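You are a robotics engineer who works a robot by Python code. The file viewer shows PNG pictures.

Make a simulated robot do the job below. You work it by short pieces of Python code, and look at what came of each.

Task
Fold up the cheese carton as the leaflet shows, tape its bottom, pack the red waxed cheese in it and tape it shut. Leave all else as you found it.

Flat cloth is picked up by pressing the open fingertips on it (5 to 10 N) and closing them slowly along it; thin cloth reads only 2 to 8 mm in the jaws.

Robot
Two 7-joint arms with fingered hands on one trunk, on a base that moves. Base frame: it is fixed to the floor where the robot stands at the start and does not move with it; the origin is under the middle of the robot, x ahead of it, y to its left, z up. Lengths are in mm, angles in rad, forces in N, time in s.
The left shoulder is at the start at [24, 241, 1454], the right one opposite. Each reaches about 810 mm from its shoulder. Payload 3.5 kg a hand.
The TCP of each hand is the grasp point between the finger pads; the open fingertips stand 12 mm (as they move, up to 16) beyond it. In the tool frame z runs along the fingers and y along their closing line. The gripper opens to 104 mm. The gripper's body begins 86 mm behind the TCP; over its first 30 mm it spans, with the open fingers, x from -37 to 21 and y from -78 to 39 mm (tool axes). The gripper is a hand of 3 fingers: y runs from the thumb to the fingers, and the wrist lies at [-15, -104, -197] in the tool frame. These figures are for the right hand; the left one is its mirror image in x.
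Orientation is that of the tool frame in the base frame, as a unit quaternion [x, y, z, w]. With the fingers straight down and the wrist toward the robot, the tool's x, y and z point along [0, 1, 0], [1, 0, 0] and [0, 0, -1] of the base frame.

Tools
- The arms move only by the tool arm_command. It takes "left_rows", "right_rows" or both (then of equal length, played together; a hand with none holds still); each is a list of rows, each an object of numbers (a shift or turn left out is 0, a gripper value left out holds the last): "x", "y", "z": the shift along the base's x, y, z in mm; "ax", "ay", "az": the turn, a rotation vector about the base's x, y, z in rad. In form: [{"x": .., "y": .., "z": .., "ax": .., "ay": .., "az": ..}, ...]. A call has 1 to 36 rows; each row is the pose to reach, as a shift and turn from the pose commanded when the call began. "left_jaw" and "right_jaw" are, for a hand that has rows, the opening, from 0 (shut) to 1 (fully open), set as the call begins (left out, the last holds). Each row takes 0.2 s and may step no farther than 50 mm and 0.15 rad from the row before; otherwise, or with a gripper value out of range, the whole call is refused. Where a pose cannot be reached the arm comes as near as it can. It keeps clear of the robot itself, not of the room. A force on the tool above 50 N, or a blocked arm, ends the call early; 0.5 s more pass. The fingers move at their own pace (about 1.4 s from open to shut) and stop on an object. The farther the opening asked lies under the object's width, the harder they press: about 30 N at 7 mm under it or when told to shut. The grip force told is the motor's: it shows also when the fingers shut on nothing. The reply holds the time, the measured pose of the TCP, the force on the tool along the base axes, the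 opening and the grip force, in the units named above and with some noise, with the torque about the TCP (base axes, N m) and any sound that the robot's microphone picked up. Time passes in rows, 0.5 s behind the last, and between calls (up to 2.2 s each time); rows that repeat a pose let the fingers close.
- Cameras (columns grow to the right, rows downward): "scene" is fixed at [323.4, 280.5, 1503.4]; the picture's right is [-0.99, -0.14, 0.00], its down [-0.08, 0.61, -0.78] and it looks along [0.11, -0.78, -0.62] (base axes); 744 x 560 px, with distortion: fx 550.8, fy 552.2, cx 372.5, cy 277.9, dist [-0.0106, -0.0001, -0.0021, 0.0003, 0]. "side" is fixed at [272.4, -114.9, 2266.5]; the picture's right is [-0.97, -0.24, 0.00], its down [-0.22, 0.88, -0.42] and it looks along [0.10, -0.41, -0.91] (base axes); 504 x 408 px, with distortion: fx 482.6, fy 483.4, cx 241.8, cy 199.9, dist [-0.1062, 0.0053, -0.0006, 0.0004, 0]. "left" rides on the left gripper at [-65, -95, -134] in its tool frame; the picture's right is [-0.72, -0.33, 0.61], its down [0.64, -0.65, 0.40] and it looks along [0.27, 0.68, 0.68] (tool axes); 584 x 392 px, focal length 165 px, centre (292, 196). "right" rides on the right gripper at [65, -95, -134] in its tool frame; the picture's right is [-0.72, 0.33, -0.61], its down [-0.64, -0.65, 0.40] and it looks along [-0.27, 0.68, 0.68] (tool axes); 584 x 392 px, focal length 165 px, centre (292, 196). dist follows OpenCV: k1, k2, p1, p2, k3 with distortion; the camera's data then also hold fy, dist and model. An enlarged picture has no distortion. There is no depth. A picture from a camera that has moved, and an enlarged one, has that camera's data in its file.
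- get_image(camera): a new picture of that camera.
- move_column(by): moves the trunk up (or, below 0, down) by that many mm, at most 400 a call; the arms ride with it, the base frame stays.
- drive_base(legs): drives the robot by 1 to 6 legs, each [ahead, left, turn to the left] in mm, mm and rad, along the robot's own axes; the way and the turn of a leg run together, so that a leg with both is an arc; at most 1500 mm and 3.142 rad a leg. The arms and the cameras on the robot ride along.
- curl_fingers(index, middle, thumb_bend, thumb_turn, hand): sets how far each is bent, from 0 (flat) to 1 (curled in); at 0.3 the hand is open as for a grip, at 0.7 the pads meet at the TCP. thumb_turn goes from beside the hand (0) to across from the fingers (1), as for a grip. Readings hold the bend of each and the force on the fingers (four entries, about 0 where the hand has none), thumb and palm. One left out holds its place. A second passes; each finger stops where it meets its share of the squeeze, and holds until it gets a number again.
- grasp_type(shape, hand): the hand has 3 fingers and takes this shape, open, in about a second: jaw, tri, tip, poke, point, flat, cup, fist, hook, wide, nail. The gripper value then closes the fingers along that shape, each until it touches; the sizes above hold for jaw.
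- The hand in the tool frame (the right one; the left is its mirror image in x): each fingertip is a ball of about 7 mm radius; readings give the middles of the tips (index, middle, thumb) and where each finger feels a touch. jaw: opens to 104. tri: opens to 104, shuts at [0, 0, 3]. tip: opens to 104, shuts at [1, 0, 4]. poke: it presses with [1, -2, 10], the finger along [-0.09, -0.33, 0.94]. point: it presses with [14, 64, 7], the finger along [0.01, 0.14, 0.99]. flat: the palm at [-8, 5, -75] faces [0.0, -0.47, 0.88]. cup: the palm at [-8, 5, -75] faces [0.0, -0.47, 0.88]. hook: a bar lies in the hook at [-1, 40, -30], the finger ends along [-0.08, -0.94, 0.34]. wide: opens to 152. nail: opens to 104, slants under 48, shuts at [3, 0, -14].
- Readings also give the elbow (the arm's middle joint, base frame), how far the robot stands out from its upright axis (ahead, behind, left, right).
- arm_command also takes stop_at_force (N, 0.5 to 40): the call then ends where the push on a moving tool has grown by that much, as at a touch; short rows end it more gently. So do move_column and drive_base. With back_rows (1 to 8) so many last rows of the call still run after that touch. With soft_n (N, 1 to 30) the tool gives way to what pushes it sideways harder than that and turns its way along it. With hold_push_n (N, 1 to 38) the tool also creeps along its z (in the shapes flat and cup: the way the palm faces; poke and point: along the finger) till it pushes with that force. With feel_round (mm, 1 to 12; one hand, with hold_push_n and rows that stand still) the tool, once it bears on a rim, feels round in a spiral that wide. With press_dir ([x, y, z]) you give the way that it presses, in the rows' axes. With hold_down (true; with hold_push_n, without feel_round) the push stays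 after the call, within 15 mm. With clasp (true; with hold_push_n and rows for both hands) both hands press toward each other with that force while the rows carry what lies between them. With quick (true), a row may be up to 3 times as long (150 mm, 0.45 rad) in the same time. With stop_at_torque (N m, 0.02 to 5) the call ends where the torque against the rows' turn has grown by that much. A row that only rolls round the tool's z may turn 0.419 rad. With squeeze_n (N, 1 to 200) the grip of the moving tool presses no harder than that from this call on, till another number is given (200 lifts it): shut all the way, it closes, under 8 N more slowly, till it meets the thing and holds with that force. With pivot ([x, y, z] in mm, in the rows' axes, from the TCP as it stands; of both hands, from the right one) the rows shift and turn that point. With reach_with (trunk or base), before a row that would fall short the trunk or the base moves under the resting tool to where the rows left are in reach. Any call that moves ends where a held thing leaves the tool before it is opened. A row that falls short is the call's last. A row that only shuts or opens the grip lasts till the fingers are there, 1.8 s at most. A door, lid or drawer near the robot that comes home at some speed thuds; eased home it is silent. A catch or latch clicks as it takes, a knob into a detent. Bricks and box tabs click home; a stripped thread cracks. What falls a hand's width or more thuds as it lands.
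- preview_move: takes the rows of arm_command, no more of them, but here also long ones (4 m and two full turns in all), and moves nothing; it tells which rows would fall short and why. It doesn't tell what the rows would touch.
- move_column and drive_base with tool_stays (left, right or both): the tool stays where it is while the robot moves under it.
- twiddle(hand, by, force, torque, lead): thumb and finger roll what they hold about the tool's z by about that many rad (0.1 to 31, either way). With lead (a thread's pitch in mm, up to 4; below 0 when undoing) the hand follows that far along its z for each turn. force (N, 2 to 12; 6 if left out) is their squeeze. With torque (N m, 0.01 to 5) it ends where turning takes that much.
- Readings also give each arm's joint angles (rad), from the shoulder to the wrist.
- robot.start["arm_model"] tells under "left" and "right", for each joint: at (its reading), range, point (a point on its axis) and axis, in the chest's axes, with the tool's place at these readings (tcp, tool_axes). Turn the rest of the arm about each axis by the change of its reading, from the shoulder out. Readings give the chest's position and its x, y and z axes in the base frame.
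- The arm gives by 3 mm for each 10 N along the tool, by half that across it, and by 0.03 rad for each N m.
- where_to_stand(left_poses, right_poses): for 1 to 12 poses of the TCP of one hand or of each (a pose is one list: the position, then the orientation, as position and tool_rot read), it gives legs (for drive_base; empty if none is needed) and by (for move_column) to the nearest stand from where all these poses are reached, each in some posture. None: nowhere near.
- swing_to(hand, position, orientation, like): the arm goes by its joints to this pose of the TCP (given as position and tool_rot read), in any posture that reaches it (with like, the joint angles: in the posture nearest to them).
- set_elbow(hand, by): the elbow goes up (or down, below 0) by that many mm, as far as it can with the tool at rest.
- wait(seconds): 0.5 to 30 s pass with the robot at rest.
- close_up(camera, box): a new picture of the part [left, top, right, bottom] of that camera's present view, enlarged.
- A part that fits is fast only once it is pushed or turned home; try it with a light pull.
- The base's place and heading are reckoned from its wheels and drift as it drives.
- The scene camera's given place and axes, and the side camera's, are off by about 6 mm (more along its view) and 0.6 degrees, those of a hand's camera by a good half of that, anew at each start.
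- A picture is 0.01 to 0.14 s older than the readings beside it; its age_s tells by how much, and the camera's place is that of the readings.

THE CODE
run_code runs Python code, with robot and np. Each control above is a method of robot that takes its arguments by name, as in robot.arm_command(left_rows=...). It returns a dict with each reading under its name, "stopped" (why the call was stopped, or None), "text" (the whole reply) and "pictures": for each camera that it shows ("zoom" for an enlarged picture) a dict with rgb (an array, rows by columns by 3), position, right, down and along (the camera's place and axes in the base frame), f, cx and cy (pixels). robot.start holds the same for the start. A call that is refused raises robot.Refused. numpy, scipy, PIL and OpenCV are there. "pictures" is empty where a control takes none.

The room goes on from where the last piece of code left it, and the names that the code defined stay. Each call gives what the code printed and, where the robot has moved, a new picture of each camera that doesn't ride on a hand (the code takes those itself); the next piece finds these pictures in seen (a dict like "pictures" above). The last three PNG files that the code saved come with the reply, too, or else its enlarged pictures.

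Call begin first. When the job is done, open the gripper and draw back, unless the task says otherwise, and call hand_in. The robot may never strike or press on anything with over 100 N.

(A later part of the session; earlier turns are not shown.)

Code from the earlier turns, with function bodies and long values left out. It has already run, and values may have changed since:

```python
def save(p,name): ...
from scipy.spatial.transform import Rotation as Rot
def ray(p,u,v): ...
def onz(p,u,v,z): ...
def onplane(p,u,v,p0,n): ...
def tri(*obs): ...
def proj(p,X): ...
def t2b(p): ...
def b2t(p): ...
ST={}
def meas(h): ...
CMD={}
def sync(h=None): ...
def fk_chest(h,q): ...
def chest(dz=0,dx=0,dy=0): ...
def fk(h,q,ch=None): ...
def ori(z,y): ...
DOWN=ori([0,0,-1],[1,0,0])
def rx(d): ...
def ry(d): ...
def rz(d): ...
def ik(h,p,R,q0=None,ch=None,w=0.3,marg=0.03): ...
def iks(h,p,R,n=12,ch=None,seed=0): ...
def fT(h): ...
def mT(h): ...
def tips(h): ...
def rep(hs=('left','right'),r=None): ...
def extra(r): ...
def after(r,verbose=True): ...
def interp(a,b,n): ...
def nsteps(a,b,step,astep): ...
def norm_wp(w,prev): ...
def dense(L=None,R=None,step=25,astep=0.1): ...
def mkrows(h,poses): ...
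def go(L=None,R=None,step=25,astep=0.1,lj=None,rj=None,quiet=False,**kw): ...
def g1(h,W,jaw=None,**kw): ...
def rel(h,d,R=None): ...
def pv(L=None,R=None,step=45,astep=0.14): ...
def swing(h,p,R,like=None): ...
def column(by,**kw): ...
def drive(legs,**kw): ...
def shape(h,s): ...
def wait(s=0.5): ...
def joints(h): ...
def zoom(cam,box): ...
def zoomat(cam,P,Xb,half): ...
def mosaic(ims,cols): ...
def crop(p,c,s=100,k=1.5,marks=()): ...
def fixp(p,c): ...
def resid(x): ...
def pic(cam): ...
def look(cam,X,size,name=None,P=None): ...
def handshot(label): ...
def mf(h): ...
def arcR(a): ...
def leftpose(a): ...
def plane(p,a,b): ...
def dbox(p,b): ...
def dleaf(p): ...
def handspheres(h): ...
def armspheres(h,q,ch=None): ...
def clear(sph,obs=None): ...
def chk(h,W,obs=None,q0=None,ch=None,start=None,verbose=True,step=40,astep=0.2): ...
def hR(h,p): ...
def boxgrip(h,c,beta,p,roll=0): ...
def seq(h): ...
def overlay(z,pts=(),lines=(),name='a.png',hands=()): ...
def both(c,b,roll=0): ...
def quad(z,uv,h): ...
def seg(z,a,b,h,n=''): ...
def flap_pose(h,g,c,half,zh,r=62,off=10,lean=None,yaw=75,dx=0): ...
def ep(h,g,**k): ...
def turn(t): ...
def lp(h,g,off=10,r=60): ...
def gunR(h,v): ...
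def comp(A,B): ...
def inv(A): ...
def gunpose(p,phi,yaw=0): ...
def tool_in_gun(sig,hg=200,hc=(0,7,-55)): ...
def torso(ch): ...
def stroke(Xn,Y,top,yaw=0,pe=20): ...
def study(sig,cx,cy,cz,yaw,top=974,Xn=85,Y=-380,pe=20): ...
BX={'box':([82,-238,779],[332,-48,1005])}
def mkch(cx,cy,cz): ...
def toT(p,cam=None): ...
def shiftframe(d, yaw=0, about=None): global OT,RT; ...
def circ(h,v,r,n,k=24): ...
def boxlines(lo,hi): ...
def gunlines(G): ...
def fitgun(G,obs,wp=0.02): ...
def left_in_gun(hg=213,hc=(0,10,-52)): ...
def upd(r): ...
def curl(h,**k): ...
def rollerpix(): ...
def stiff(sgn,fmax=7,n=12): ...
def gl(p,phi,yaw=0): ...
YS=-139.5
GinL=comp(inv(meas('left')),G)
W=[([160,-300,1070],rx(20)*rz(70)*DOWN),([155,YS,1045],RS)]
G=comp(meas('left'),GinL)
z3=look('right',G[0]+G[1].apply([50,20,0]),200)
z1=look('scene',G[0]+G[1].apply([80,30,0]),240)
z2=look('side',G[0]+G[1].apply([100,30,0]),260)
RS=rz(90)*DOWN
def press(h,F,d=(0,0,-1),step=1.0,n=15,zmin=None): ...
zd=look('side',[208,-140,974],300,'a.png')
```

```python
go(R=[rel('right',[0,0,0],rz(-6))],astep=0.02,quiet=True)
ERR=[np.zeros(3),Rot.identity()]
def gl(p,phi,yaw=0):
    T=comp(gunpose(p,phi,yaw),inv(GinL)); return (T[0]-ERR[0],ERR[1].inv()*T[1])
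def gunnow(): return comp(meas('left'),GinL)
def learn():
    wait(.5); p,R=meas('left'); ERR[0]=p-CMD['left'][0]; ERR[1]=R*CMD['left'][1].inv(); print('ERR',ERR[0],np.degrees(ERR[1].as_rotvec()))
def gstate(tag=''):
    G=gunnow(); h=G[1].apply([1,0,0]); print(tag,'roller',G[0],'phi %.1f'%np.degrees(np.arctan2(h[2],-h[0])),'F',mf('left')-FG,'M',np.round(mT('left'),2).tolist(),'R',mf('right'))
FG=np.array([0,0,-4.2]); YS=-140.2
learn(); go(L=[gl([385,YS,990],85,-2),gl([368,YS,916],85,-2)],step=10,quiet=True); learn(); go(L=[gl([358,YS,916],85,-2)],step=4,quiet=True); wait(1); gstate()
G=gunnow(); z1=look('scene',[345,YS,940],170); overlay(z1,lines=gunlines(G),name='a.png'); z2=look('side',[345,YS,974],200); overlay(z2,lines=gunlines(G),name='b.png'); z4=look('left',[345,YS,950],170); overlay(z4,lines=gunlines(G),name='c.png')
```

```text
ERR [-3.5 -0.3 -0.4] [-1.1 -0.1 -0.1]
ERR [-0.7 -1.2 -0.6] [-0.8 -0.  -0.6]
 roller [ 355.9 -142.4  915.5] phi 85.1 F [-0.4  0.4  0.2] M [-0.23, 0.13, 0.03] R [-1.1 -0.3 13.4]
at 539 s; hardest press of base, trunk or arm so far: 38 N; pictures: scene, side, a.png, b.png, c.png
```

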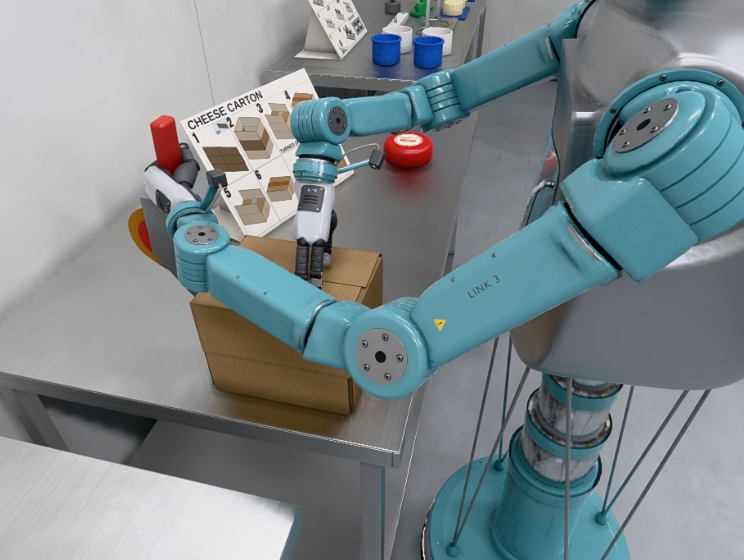

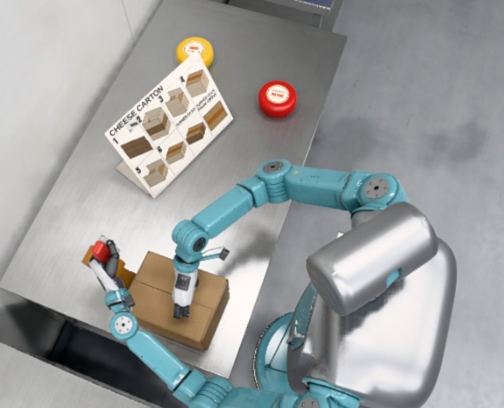

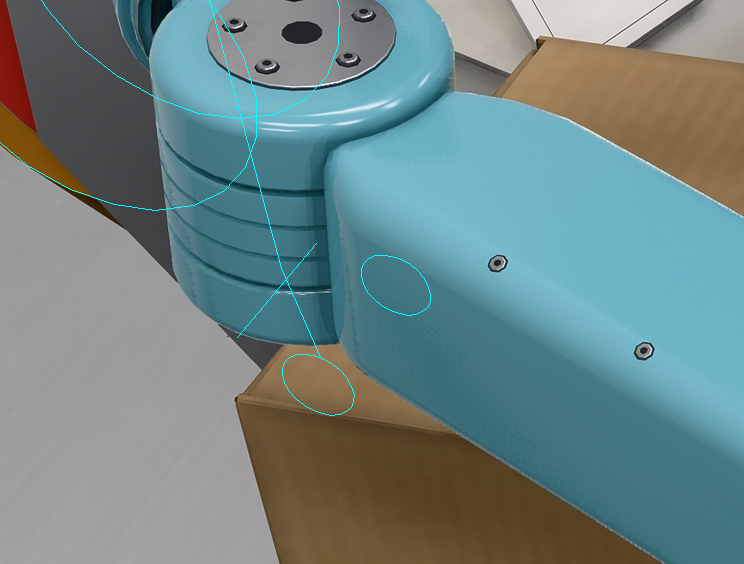

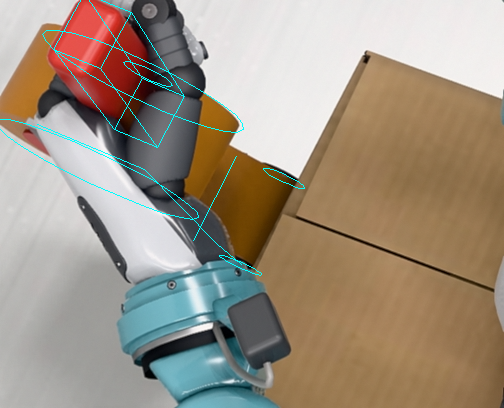

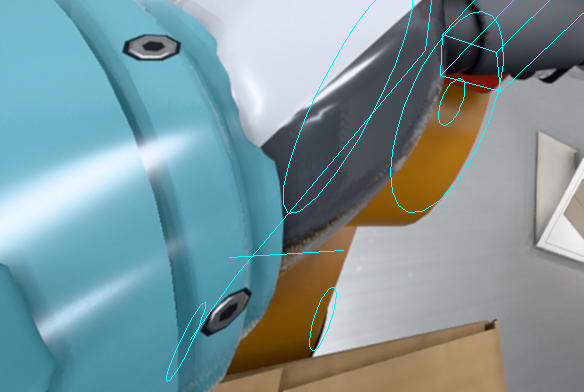

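```python
YG=YS+4
go(L=[gl([356,YG,916],85,-2)],step=3,quiet=True); wait(.6); gstate()
for x in range(348,310,-4):
    go(L=[gl([x,YG,916],85,-2)],step=2,quiet=True); wait(.6); gstate(x)
    if (mf('left')-FG)[0]>3.0: break
XP=x
z2=look('side',[300,YS,974],300,'a.png'); z4=look('left',[345,YS,950],170,'b.png')
```

```text
roller [ 354.8 -137.1  915.5] phi 85.1 F [-0.2 -0.3  0. ] M [-0.18, 0.13, 0.03] R [-1.4 -0.7 13.6]
348 roller [ 347.  -137.8  915.6] phi 85.1 F [ 0.1  0.3 -0.1] M [-0.24, 0.2, 0.04] R [-1.2 -0.4 13.4]
344 roller [ 344.1 -136.9  915.9] phi 85.1 F [-0.4 -0.4  0.5] M [-0.2, 0.12, -0.01] R [-1.4 -0.3 13.5]
340 roller [ 339.9 -137.3  916. ] phi 84.9 F [0.7 0.  0.4] M [-0.22, 0.09, -0.02] R [-1.5 -0.4 13.4]
336 roller [ 335.7 -138.2  915.7] phi 84.8 F [ 1.  -0.2  0.2] M [-0.23, -0.09, -0.06] R [-1.9 -0.3 13.3]
332 roller [ 333.3 -137.3  916.6] phi 84.6 F [ 1.8 -0.   0.1] M [-0.26, -0.18, -0.07] R [-1.5 -0.6 13.2]
328 roller [ 330.2 -136.8  915.1] phi 84.5 F [2.6 0.1 0. ] M [-0.21, -0.34, -0.07] R [-1.6 -0.9 13.6]
324 roller [ 327.6 -136.7  916.3] phi 84.2 F [2.8 0.1 0.3] M [-0.23, -0.38, -0.1] R [-1.8 -0.5 13.7]
320 roller [ 323.5 -136.4  915.5] phi 83.9 F [ 3.4  0.  -0. ] M [-0.19, -0.52, -0.1] R [-1.9 -0.6 13.7]
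at 552 s; hardest press of base, trunk or arm so far: 38 N; pictures: scene, side, a.png, b.png
```

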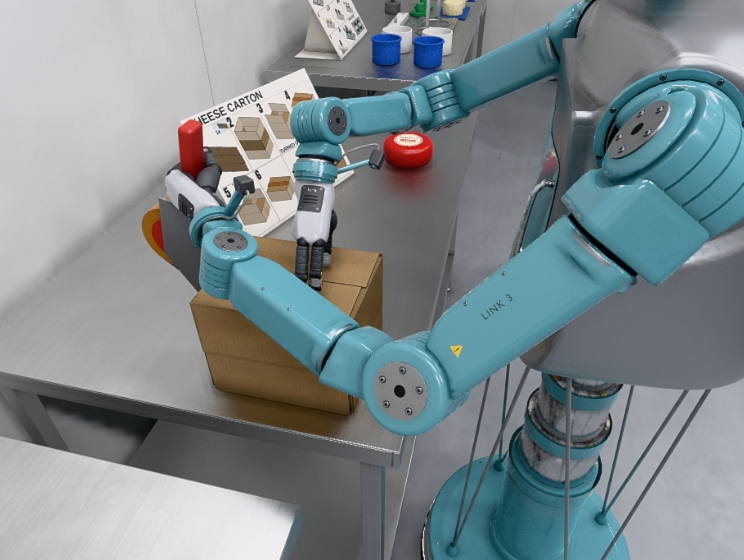

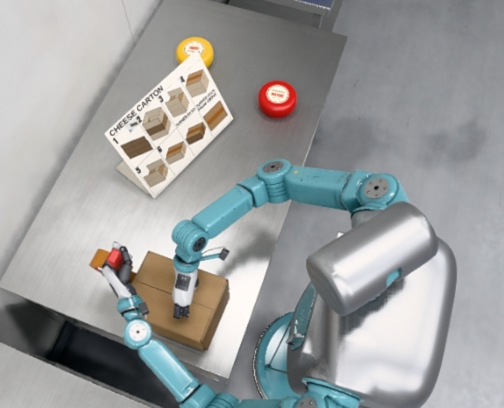

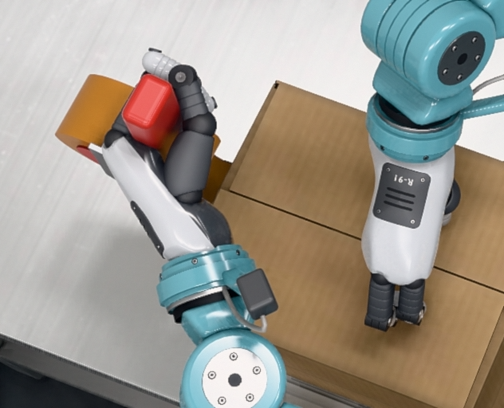

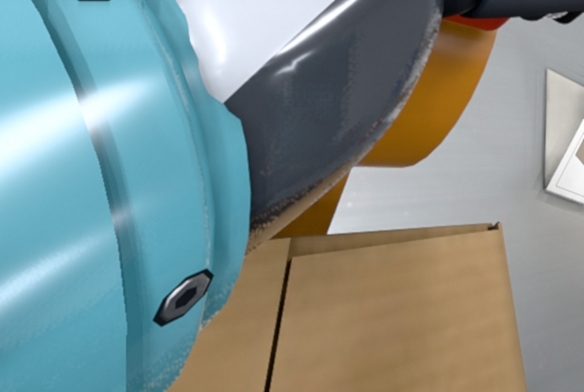

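```python
go(L=[gl([320,YG,916],90,-2)],step=2,astep=0.02,quiet=True); wait(.6); gstate()
go(L=[gl([313,YG,916],91,-2)],step=2,astep=0.02,quiet=True); wait(1); gstate()
for z in(921,928,938,950,962):
    go(L=[gl([316,YG,z],91,-2)],step=2,quiet=True); wait(.6); gstate(z)
    if np.linalg.norm(mf('left')-FG)>12: break
z2=look('side',[300,YS,974],300,'a.png'); z4=look('left',[345,YS,965],170,'b.png'); print(ST['left_finger forces'])
```

```text
roller [ 321.9 -137.2  915.5] phi 89.2 F [ 3.1 -0.5  0.2] M [-0.23, -0.46, -0.11] R [-1.6 -0.4 13.9]
 roller [ 318.1 -136.6  916.6] phi 89.8 F [ 3.8  0.2 -0. ] M [-0.24, -0.69, -0.13] R [-2.1 -0.6 13.4]
921 roller [ 318.9 -139.2  920.6] phi 90.0 F [ 3.7  0.1 -0.1] M [-0.25, -0.58, -0.08] R [-1.6 -0.2 13.6]
928 roller [ 317.9 -137.6  928.8] phi 90.2 F [ 3.3 -0.   0.4] M [-0.26, -0.54, -0.12] R [-1.9 -0.4 13.5]
938 roller [ 318.1 -137.1  936.9] phi 90.1 F [ 3.3 -0.1 -0.2] M [-0.22, -0.6, -0.09] R [-1.9 -0.5 13.3]
950 roller [ 317.8 -137.   949.2] phi 90.1 F [ 3.5 -0.3 -0.3] M [-0.25, -0.59, -0.13] R [-2.1 -0.4 13.4]
962 roller [ 317.8 -138.1  960.7] phi 90.2 F [3.5 0.  0.1] M [-0.28, -0.6, -0.12] R [-2.1 -0.3 14. ]
[15.9, 46.2, 0.1, 0.0, 30.4, 28.3]
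at 566 s; hardest press of base, trunk or arm so far: 38 N; pictures: scene, side, a.png, b.png
```

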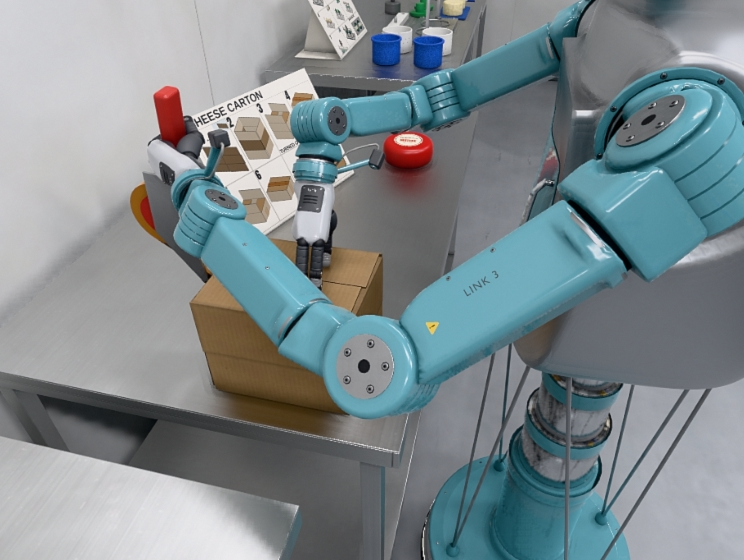

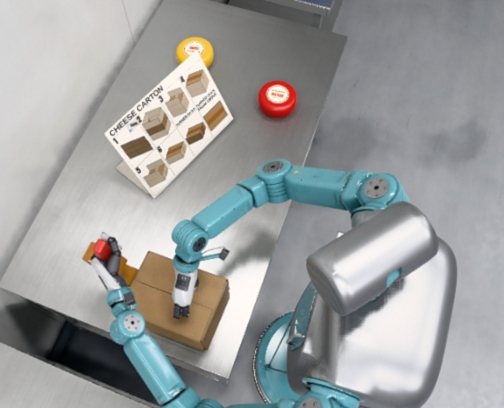

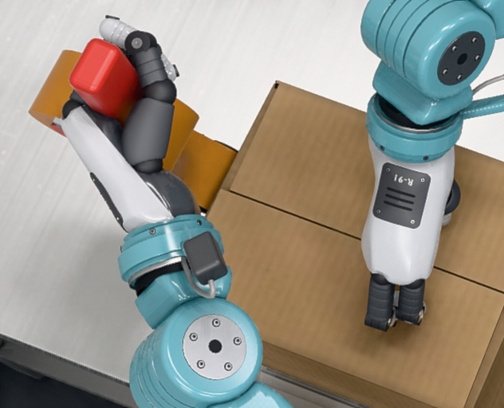

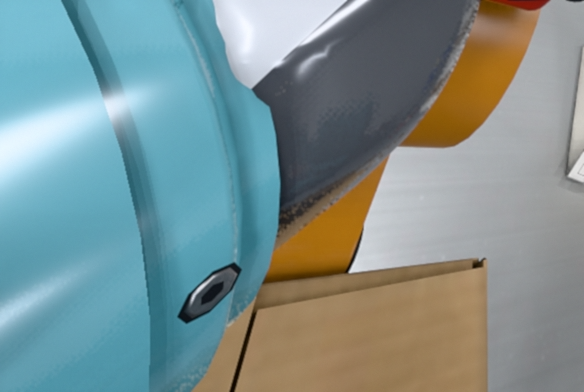

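```python
go(L=[gl([336,YG,962],90,-2)],step=2,quiet=True); wait(.6); gstate()
HOLD0=CMD['right']
go(R=[rel('right',[0,0,60])],step=6,quiet=True)
Rl=rx(65)*rz(0)*DOWN
Rl=ori([0.1,1,-0.35],[1,0,0])
W=[([200,-330,1070],rx(30)*rz(50)*DOWN),([400,-340,1010],Rl),([470,-290,900],Rl)]
BX={'box':([82,-236,779],[335,-46,1005]),'gun':([331,-175,900],[480,-110,1260])}
chk('right',W,BX); pv(R=W)
```

```text
roller [ 334.2 -136.5  961. ] phi 90.2 F [0.7 0.  0.3] M [-0.23, 0.13, -0.01] R [-1.2 -0.3 13.2]
  !! stopped in row 7 (right hand): the held thing left the tool; the commanded pose is now the measured one
  STOPPED stopped in row 7 (right hand): the held thing left the tool; the commanded pose is now the measured one
r [ 200. -330. 1070.] err 0.0 marg 0.61 j4 [(75, 'knuck', 'box'), (89, 'palm', 'box')] elb [ -84. -657. 1137.]
r [ 400. -340. 1010.] err 0.0 marg 0.75 j2 [(136, 'knuck', 'leaflet'), (159, 'palm', 'leaflet')] elb [   3. -526. 1110.]
r [ 470. -290.  900.] err 63.3 marg 0.16 j4 [(101, 'cam', 'box'), (121, 'w3', 'box')] elb [  39. -440. 1138.]
PV 20 right hand would fall short: row 18, 19, 20 (row 18: the arm is stretched; short by 32.0 mm and 0.0 rad; the last pose is in reach with the trunk moved by -200.0 mm; with reach_with the robot looks for a place from which the rows are in reach)
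right fingertips at the last pose, as now bent (base frame): [[820.0, -543.0, 905.0], [818.0, -549.0, 889.0], [749.0, -533.0, 897.0]]
at 571 s; hardest press of base, trunk or arm so far: 38 N; pictures: scene, side
```

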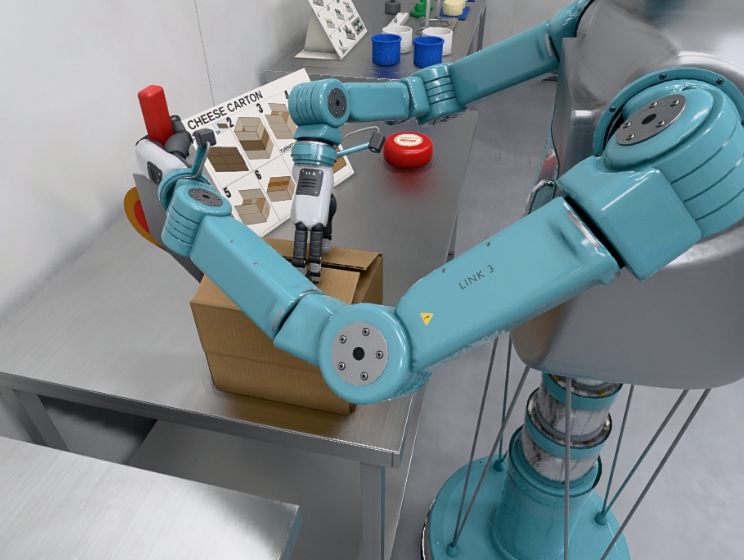

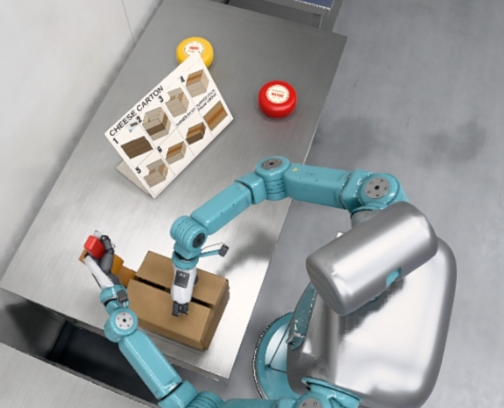

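```python
def findview(h,target,cams,obs=None,n=6000,top=6,seed=0):
    s=1 if h=='right' else -1; cpos=np.array([65*s,-95,-134.]); right=np.array([-0.72,0.33*s,-0.61*s]); down=np.array([-0.64*s,-0.65,0.40]); along=np.array([-0.27*s,0.68,0.68])
    sh=fk(h,ST[h+'_joint angles'])[2][1]; Rs=Rot.random(n,random_state=seed); M=Rs.as_matrix(); out=[]
    ang=(Rs*CMD[h][1].inv()).magnitude()
    for c in cams:
        c=np.array(c,float); d=np.einsum('nji,j->ni',M,np.array(target)-c); za=d@along; u=165*(d@right)/za*s; v=165*(d@down)/za
        p=c-M@cpos; w=p+M@np.array([-15*s,-104,-197.]); dist=np.linalg.norm(w-sh,axis=1); ax=M@np.array([0,0.61,0.79]); bend=np.degrees(np.arccos(np.einsum('ni,ni->n',ax,(w-sh)/dist[:,None])))
        ok=(za>0)&(u>-200)&(u<-45)&(abs(v)<120)&(dist<570)&(dist>280)&(bend<100)
        for i in np.nonzero(ok)[0]:
            sph=[(nn,p[i]+M[i]@np.array(cc),r) for nn,cc,r in handspheres(h)]+[('tip',p[i]+M[i]@np.array([0,y,-10.]),25) for y in(-40,40)]
            cl=clear(sph,obs)[0][0]
            if cl>30: out.append((ang[i]+bend[i]/100,p[i],Rs[int(i)],cl,c))
    out.sort(key=lambda t:t[0]); res=[]
    for sc,p,R,cl,c in out[:top]:
        q,e=ik(h,p,R); print(round(sc,2),p,R.apply([0,0,1]).round(2).tolist(),R.apply([0,1,0]).round(2).tolist(),'cl',cl,'cam',c,'e %.1f'%e)
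        if e<1: res.append((p,R))
    return res
go(R=[rel('right',[0,0,35]),([200,-330,1070],rx(30)*rz(50)*DOWN)],step=15,quiet=True)
V=findview('right',[335,-140,940],[[385,-330,1020],[375,-300,1060]],BX)
```

```text
at 575 s; hardest press of base, trunk or arm so far: 38 N; pictures: scene, side
```

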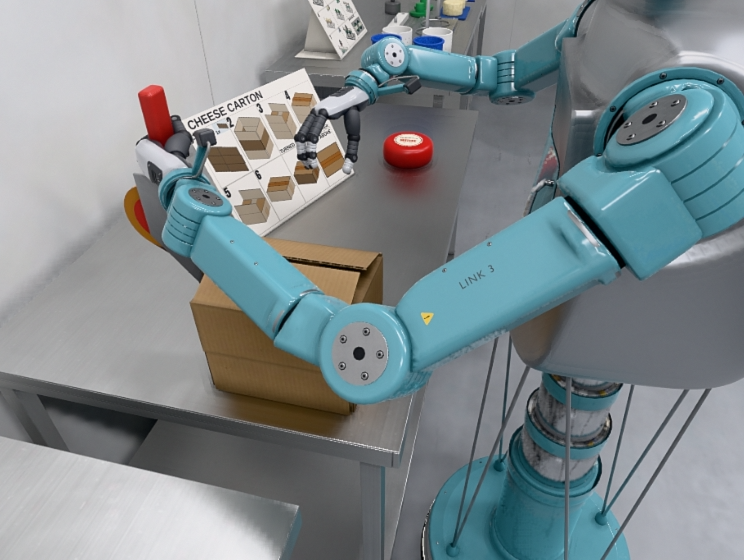

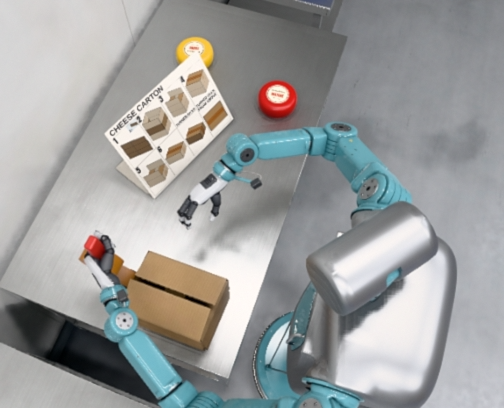

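```python
W=[([380,-340,1030],Rl),([455,-280,990],Rl)]
chk('right',W,BX); pv(R=W)
go(R=W,step=15,rj=0.3); wait(.5)
z3=look('right',[345,-150,945],150,'a.png'); print(z3['position'])
```

```text
r [ 380. -340. 1030.] err 0.0 marg 0.84 j2 [(161, 'knuck', 'leaflet'), (178, 'knuck', 'box')] elb [ -20. -551. 1099.]
r [ 455. -280.  990.] err 20.3 marg 0.16 j4 [(128, 'w3', 'box'), (136, 'palm', 'box')] elb [  55. -445. 1167.]
PV 12 right hand would fall short: row 12 (row 12: the arm is stretched; short by 35.0 mm and 0.0 rad; the last pose is in reach with the trunk moved by -150.0 mm; with reach_with the robot looks for a place from which the rows are in reach)
right fingertips at the last pose, as now bent (base frame): [[806.0, -532.0, 995.0], [804.0, -538.0, 979.0], [735.0, -522.0, 987.0]]
  !! right hand out of reach, approached as far as the arm can: row 18 (row 18: the arm is stretched; short by 4.0 mm and 0.0 rad)
  FAR right [-25.9 -17.9  13.3]
R p [ 429.1 -297.9 1003.3] err [-25.9 -17.9  13.3] rot [0.1 0.2 0.1] F [0.6 0.2 0. ] M [-0.05, -0.01, 0.02] w 31.0 g 0.1 ff [0.1, 0.0, 0.0, 0.0, 0.0, 0.1]
[ 322.6 -394.3 1104.8]
at 580 s; hardest press of base, trunk or arm so far: 38 N; pictures: scene, side, a.png
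```

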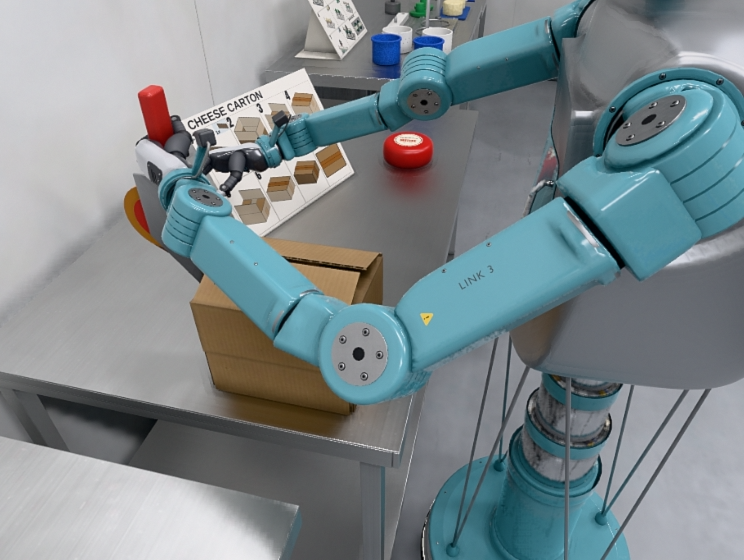

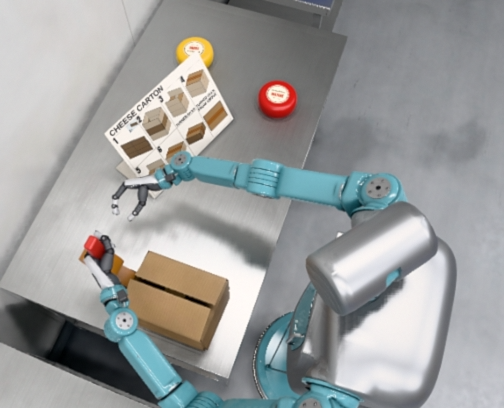

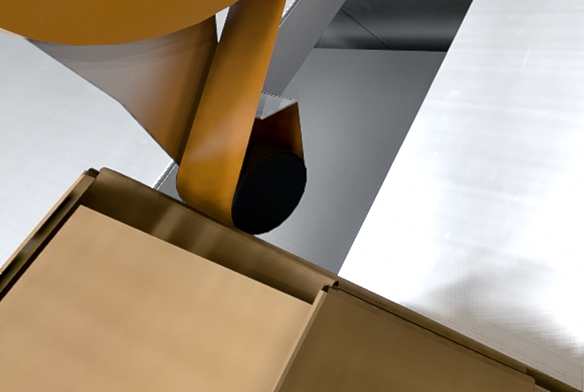

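```python
sync('right'); go(R=[([370,-340,1040],Rl),([200,-330,1070],rx(30)*rz(50)*DOWN),([140,-230,1060],rz(85)*DOWN)],step=20,quiet=True)
go(L=[gl([365,YG,965],90,-2),gl([380,YG,1000],90,-2)],step=6,quiet=True)
r=drive([[0,0,-0.5]],tool_stays='both'); r=column(-80,tool_stays='both'); rep(); joints('left'); joints('right')
BX={'box':([82,-236,779],[335,-46,1005])}
W=[gl([385,YG,985],110,-2),gl([370,YG,916],135,-2),gl([335,YG,916],138,-2),gl([335,YG,970],130,-2),gl([320,YG,986],100,0),gl([230,YG,986],80,0)]
chk('left',W,BX); pv(L=W); pv(R=[([160,YS,985],rz(90)*DOWN)])
```

```text
chest [-243.4 -208.2 1296.5] [63.1, -378.9, -0.589]
chest [-228.  -216.4 1216.4]
L p [ 407.4 -189.7 1210.2] err [0. 0. 0.] rot [0. 0. 0.] F [-0.7  0.4 -4.1] M [-0.24, 0.15, 0.02] w 31.6 g 59.9 ff [16.4, 47.2, 0.1, 0.0, 24.7, 30.2]
R p [ 139.8 -228.1 1060.1] err [0. 0. 0.] rot [0. 0. 0.] F [0.3 0.1 0.8] M [0.03, 0.01, -0.02] w 31.0 g 0.1 ff [0.0, 0.0, 0.0, 0.0, 0.0, 0.0]
left [1.33, 1.41, -1.25, 1.85, 2.11, 0.04, 0.94] margin [1.64, 1.16, 1.32, 0.66, 0.75, 1.96, 2.07] elbow [ 103.3  209.6 1197.4]
right [1.37, -0.17, -1.02, 1.39, 1.46, -1.52, -0.55] margin [1.6, 0.23, 1.54, 1.13, 1.4, 0.48, 2.45] elbow [ -39.5 -504.8 1137.4]
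l [ 483.2 -194.9 1172.3] err 0.0 marg 0.68 j5 [(132, 'wrist', 'box'), (141, 'w2', 'box')] elb [ 148.  163. 1192.]
l [ 537.7 -197.3 1043.7] err 0.0 marg 0.47 j5 [(98, 'fore', 'box'), (100, 'wrist', 'box')] elb [ 184.   79. 1153.]
l [ 509.1 -197.6 1034.7] err 0.0 marg 0.50 j5 [(81, 'wrist', 'box'), (91, 'fore', 'box')] elb [ 173.  110. 1156.]
l [ 491.  -196.9 1112. ] err 0.0 marg 0.65 j5 [(99, 'wrist', 'box'), (105, 'w2', 'box')] elb [ 160.  145. 1188.]
l [ 386.3 -191.5 1187.7] err 0.0 marg 0.47 j7 [(119, 'wrist', 'box'), (120, 'w2', 'box')] elb [  96.  219. 1189.]
l [ 223.5 -191.5 1198.1] err 17.5 marg 0.03 j4 [(97, 'wrist', 'box'), (113, 'w2', 'box')] elb [  -3.  229. 1059.]
PV 18 left hand would fall short: row 18 (row 18: joint 4 at its end (1 is at the shoulder); short by 24.0 mm and 0.052 rad; the last pose is in reach with the trunk moved by 50.0 mm; with reach_with the robot looks for a place from which the rows are in reach)
left fingertips at the last pose, as now bent (base frame): [[535.0, -385.0, 1199.0], [543.0, -366.0, 1184.0], [569.0, -397.0, 1229.0]]
PV 3 every row is in reach
right fingertips at the last pose, as now bent (base frame): [[485.0, -341.0, 981.0], [502.0, -344.0, 980.0], [487.0, -388.0, 981.0]]
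at 596 s; hardest press of base, trunk or arm so far: 38 N; pictures: scene, side
```

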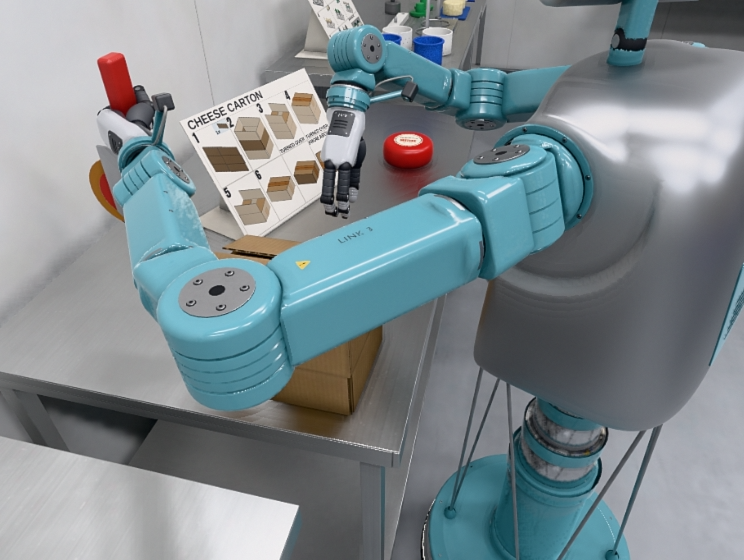

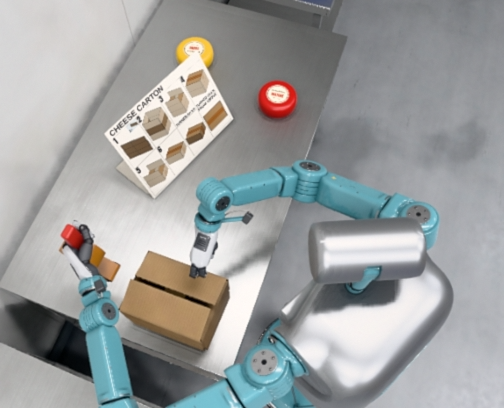

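```python
RS=rz(90)*DOWN
go(R=[([160,YS,1040],RS)],rj=0.55,step=12,quiet=True); go(R=[[160,YS,1012]],step=6,quiet=True); go(R=[[160,YS,990]],step=3,quiet=True); press('right',13)
go(L=W[:2],step=10,astep=0.06,quiet=True); learn(); go(L=[gl([360,YG,916],135,-2)],step=4,quiet=True); wait(1); gstate()
G=gunnow(); z1=look('scene',[400,YS,950],300); overlay(z1,lines=gunlines(G),name='a.png',hands=['right']); z2=look('side',[330,YS,974],380); overlay(z2,lines=gunlines(G),name='b.png',hands=['right']); z4=look('left',[345,YS,950],170); overlay(z4,lines=gunlines(G)+[[[327.2,-140.4,974],[200,-140,974]],[[327.7,-233.5,972],[334.9,-48.7,972]]],name='c.png')
```

```text
press right [ 159.3 -139.8  985.2] [ 0.1 -0.5 15.3] [[153.7, -108.0, 981.0], [170.5, -106.0, 981.9], [159.5, -174.1, 982.7]] [3.5, 5.2, 0.0, 0.0, 6.7, 0.0]
ERR [-3.3  1.2 -1.8] [ 0.   0.1 -0.2]
 roller [ 361.3 -138.5  917.5] phi 135.1 F [ 0.  -0.1  0.2] M [-0.28, -0.18, 0.01] R [-0.2 -0.4 15.2]
at 616 s; hardest press of base, trunk or arm so far: 38 N; pictures: scene, side, a.png, b.png, c.png
```

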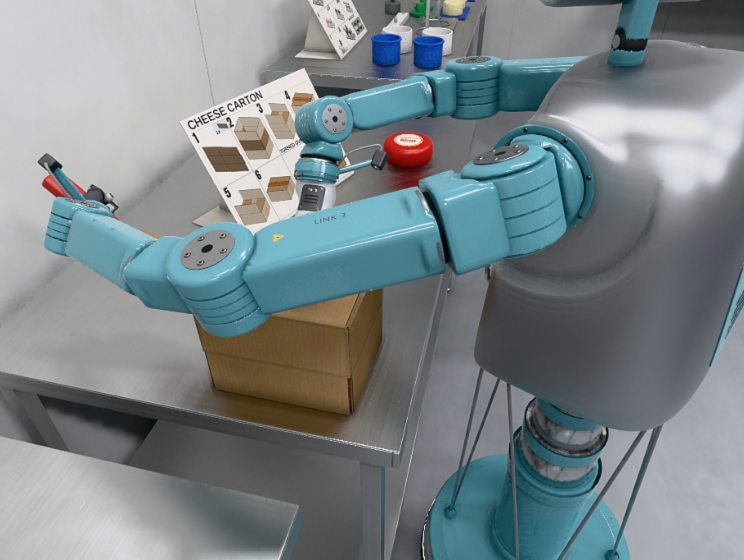

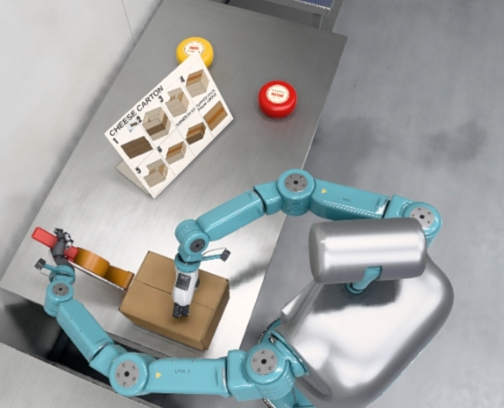

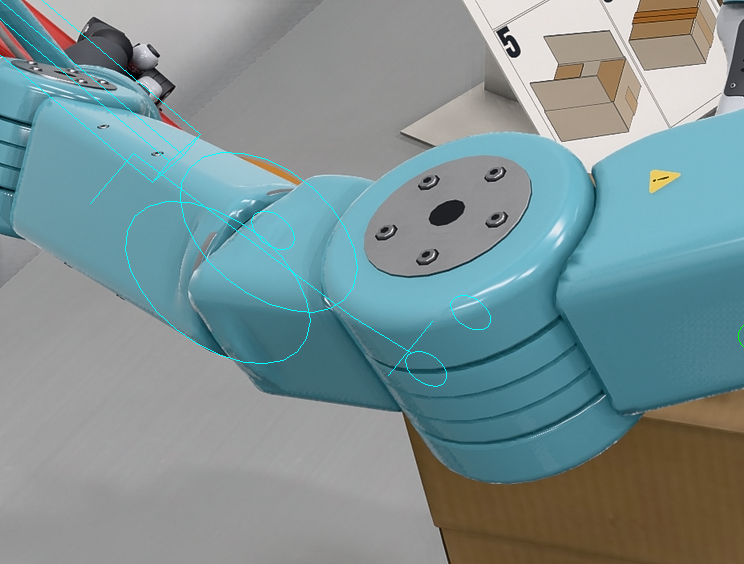

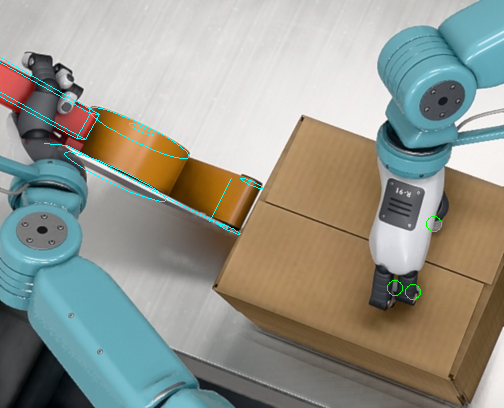

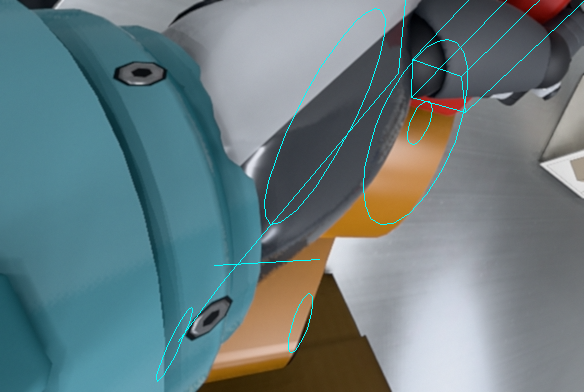

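```python
go(L=[gl([330,YG,920],135,-2)],step=2,stop_at_force=1.3,quiet=True); wait(.6); gstate('touch'); R0g=gunnow()[0].copy()
def gun_rel(d,phi=None,**k):
    global GC
    GC=(GC[0]+np.array(d,float),GC[1] if phi is None else phi,GC[2]); return go(L=[gl(*GC)],quiet=True,**k)
GC=(np.array([R0g[0],YG,R0g[2]]),135,-2)
ims=[]
for i in range(8):
    gun_rel([-2.8,0,3.0],step=2); wait(.6); gstate(i)
    if (mf('left')-FG)[0]>6.8: break
z4=look('left',[335,YS,925],170,'a.png'); z2=look('side',[330,YS,974],380,'b.png')
```

```text
!! stopped in row 14 (left hand): the force on the tool changed by as much as was asked; the commanded pose now lies on the row's line, as far along as the tool got
  STOPPED stopped in row 14 (left hand): the force on the tool changed by as much as was asked; the commanded pose now lies on the row's line, as far along as the tool got
touch roller [ 340.2 -135.7  919.8] phi 134.9 F [ 0.7 -0.2  0.2] M [-0.27, -0.34, -0.02] R [-0.  -0.1  4.8]
0 roller [ 341.2 -135.   924.3] phi 135.0 F [ 0.  -0.3 -0. ] M [-0.23, -0.17, -0.01] R [0.  0.1 5.2]
1 roller [ 337.2 -135.2  926.2] phi 134.8 F [1.4 0.  0. ] M [-0.26, -0.33, -0.06] R [-0.2  0.   5.2]
2 roller [ 337.4 -136.   928.6] phi 134.5 F [ 1.9 -0.3  0.1] M [-0.24, -0.53, -0.08] R [-0.1 -0.2  5.2]
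3 roller [ 333.6 -135.8  930.4] phi 134.2 F [ 2.9 -0.1  0.1] M [-0.27, -0.58, -0.13] R [-0.2 -0.4  5.2]
4 roller [ 334.  -135.3  932.6] phi 134.0 F [ 3.1 -0.1 -0.2] M [-0.27, -0.68, -0.12] R [-1.3 -0.3  5.5]
5 roller [ 330.9 -136.5  935.3] phi 133.7 F [4.4 0.  0.1] M [-0.2, -0.79, -0.25] R [-1.8 -0.   5.8]
  !! heard: rip
6 roller [ 328.7 -136.3  938.4] phi 133.5 F [ 4.2 -0.3 -0.1] M [-0.26, -0.85, -0.26] R [-1.4  0.   5.5]
7 roller [ 324.7 -135.3  941.9] phi 133.5 F [4.7 0.4 0.3] M [-0.22, -0.84, -0.28] R [-2.2 -0.   5.5]
at 633 s; hardest press of base, trunk or arm so far: 38 N; pictures: scene, side, a.png, b.png
```

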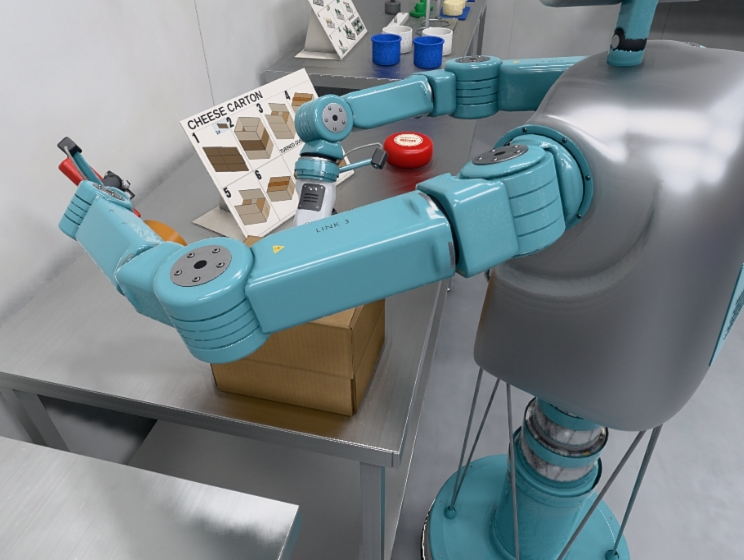

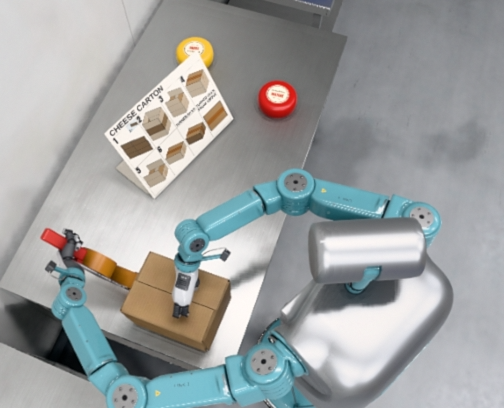

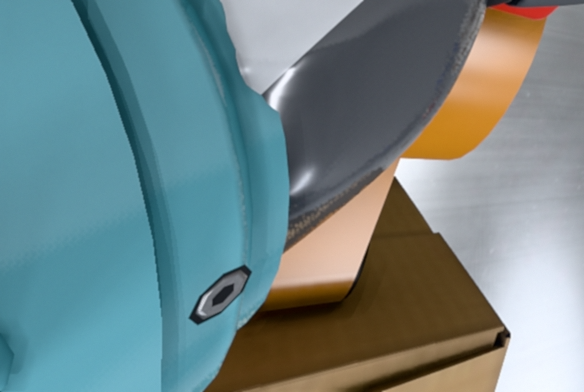

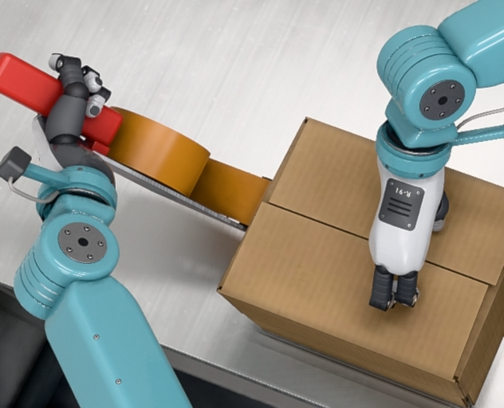

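```python
sync('right'); press('right',14); gstate()
for i in range(4):
    gun_rel([0,0,7],step=2); wait(.6); gstate(i)
z4=look('left',[335,YS,935],150,'a.png'); z2=look('side',[330,YS,974],300,'b.png')
```

```text
press right [ 159.7 -138.2  984.8] [-2.9 -0.8 15.7] [[153.9, -104.1, 981.2], [171.1, -103.4, 982.6], [157.7, -174.3, 982.5]] [2.0, 5.0, 0.0, 0.0, 8.6, 0.0]
 roller [ 324.9 -136.   941.1] phi 133.4 F [ 5.3  0.  -0.5] M [-0.21, -0.84, -0.3] R [-2.9 -0.8 15.7]
0 roller [ 326.6 -136.3  947.7] phi 133.5 F [ 3.8 -0.4 -0.2] M [-0.27, -0.79, -0.25] R [-3.  -1.1 15.3]
  !! heard: rip
1 roller [ 324.9 -136.7  955.5] phi 133.5 F [ 4.6 -0.3 -0. ] M [-0.31, -0.79, -0.24] R [-2.5 -0.5 15.6]
2 roller [ 324.4 -135.5  963. ] phi 133.7 F [ 4.2 -0.3 -0.2] M [-0.3, -0.83, -0.24] R [-2.7 -0.5 15.4]
3 roller [ 324.7 -136.6  969.3] phi 133.6 F [ 4.2 -0.3 -0.4] M [-0.26, -0.78, -0.22] R [-2.8 -0.4 15.5]
at 644 s; hardest press of base, trunk or arm so far: 38 N; pictures: scene, side, a.png, b.png
```

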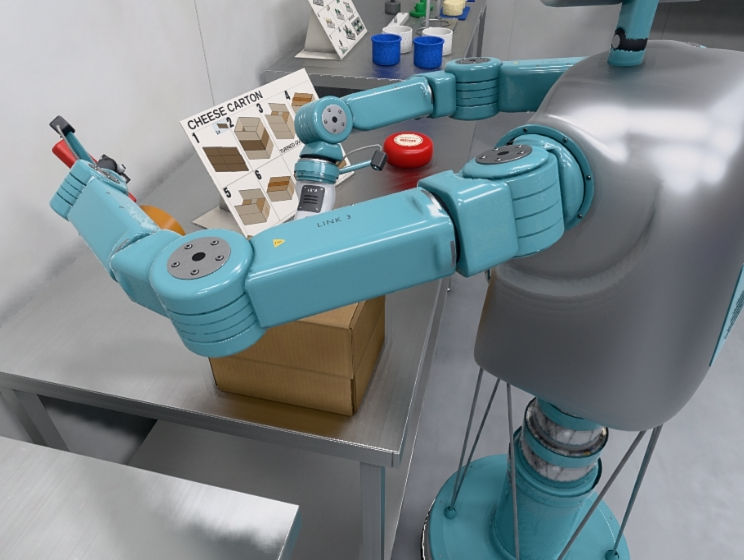

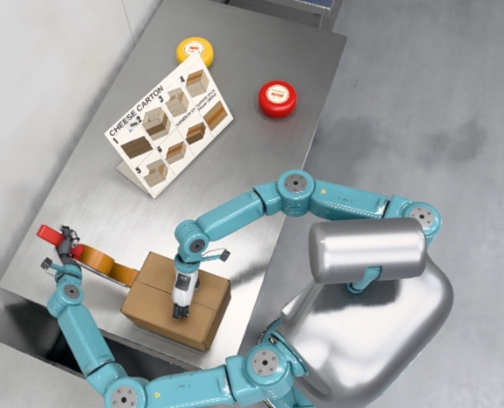

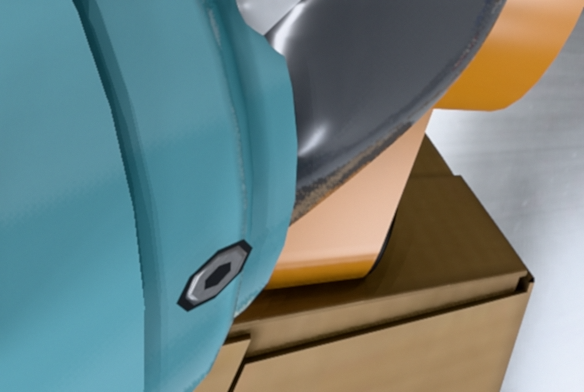

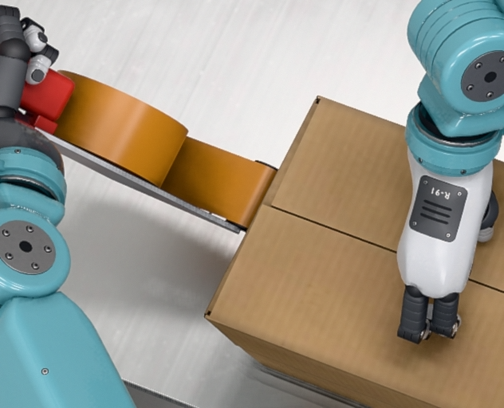

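```python
def gtrue():
    G=gunnow(); perp=G[1].apply([-0.157,0.987,0]); h=G[1].apply([1,0,0]); phi=np.arctan2(h[2],-h[0]); F=mf('left')-FG
    r=G[0]-meas('left')[0]; My=4.2e-3*(89*np.cos(phi)+25*np.sin(phi))+(r[2]*F[0]-r[0]*F[2])/1000
    My=0.4*My+0.6*mT('left')[1]
    return G[0]+perp*25*(0.14-My),F,np.degrees(phi)
def defl(phi,F):
    f=np.radians(phi); R=gunpose([0,0,0],phi)[1]; perp=R.apply([-0.157,0.987,0]); r=R.apply([-207,-33,0])
    M0=4.2e-3*(89*np.cos(f)+25*np.sin(f)); Mc=(r[2]*F[0]-r[0]*F[2])/1000
    return perp*(25*(0.14-M0-Mc)-6.3*Mc)+0.35*np.array(F), perp
BIAS=np.zeros(3)
def nrm(a): return np.array([np.cos(np.radians(a)),0,np.sin(np.radians(a))])
def roll_to(p,a,phi,N=5,yaw=0,step=3,tol=1.5,it=3,v=True):
    """p: true roller centre, a: direction of the surface normal (deg from +X toward +Z)"""
    global GC,BIAS
    n=nrm(a); t=np.array([-n[2],0,n[0]]); d,perp=defl(phi,N*n); c=6.5*(n@perp)**2+0.5
    for i in range(it):
        GC=(np.array(p,float)-d+BIAS,phi,yaw); r=go(L=[gl(*GC)],step=step,astep=0.03,quiet=True); wait(.5)
        pt,F,ph=gtrue(); Fn=F@n
        if v: print('a',a,'true',pt,'phi %.0f'%ph,'Fn %.1f Ft %.1f Fy %.1f'%(Fn,F@t,F[1]),'R',mf('right'),'bias',BIAS)
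        BIAS=BIAS+n*np.clip((Fn-N)*c*0.7,-4,4)
        if abs(Fn-N)<tol: break
    return pt,F
pt,F,ph=gtrue(); d,_=defl(135,F); BIAS=GC[0]+d-pt; BIAS[1]=0; print(pt,F,ph,GC,BIAS)
XF=pt[0]-12; CC=np.array([XF-4,YG,970.]); print(XF)
for z in(958,968): roll_to([XF+12,YG,z],0,135,N=4.6,yaw=-2)
for a in(15,30,45,60,75,90):
    roll_to(CC+16*nrm(a),a,135-a*50/90,N=5,yaw=-2+a/45)
z4=look('left',[325,YS,965],150,'a.png'); z2=look('side',[330,YS,974],300,'b.png')
```

```text
[ 338.8 -137.2  950.9] [ 4.2 -0.3 -0.4] 133.56901709083067 (array([ 317.8, -136.2,  971.8]), 135, -2) [-3.9  0.  -0.9]
326.82013977194924
  !! heard: rip
a 0 true [ 337.6 -136.6  959.2] phi 134 Fn 3.9 Ft 0.1 Fy 0.1 R [-2.7 -0.5 15.3] bias [-3.9  0.  -0.9]
a 0 true [ 338.2 -136.8  968.3] phi 133 Fn 4.0 Ft -0.5 Fy 0.0 R [-2.4 -1.2 15.5] bias [-5.3  0.  -0.9]
  !! heard: rip
a 15 true [ 332.6 -136.9  979.3] phi 126 Fn 5.8 Ft 1.4 Fy -0.5 R [-2.3 -0.5 16. ] bias [-6.5  0.  -0.9]
a 30 true [ 330.6 -135.6  979.3] phi 118 Fn 2.9 Ft -0.6 Fy -0.4 R [-2.2 -0.5 15.1] bias [-5.3  0.  -0.6]
a 30 true [ 330.8 -137.   979.9] phi 118 Fn 4.5 Ft 0.7 Fy -0.5 R [-1.9 -0.4 15.3] bias [-7.2  0.  -1.7]
a 45 true [ 330.6 -136.5  979.1] phi 110 Fn 4.1 Ft -1.0 Fy 0.3 R [-2.1 -0.6 15.3] bias [-7.6  0.  -1.9]
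a 60 true [ 326.8 -136.5  981.6] phi 102 Fn 2.5 Ft -1.0 Fy 0.1 R [-2.2 -0.1 14.7] bias [-8.1  0.  -2.4]
a 60 true [ 330.8 -134.7  979.9] phi 101 Fn 2.4 Ft -1.7 Fy -0.2 R [-2.  -0.4 15.1] bias [-8.7  0.  -3.3]
a 60 true [ 331.4 -134.9  979.3] phi 101 Fn 4.0 Ft -1.1 Fy -0.2 R [-2.1 -0.2 15.2] bias [-9.3  0.  -4.4]
a 75 true [ 326.8 -135.5  980.2] phi 93 Fn 1.1 Ft -1.3 Fy 0.3 R [-2.4 -0.5 14.8] bias [-9.5  0.  -4.8]
a 75 true [ 329.2 -136.2  976.6] phi 93 Fn 5.0 Ft -1.5 Fy 0.0 R [-1.9 -0.1 14.9] bias [-9.9  0.  -6.2]
a 90 true [ 328.  -135.5  979.6] phi 85 Fn 0.7 Ft -1.7 Fy 0.2 R [-2.2 -0.2 14.9] bias [-9.9  0.  -6.2]
a 90 true [ 328.6 -135.4  977.6] phi 85 Fn 1.0 Ft -2.0 Fy 0.4 R [-2.1 -0.3 15.1] bias [-9.9  0.  -7.8]
a 90 true [ 330.4 -135.   976.9] phi 85 Fn 2.5 Ft -2.3 Fy 0.1 R [-1.7 -0.2 15.3] bias [-9.9  0.  -9.3]
at 671 s; hardest press of base, trunk or arm so far: 38 N; pictures: scene, side, a.png, b.png
```

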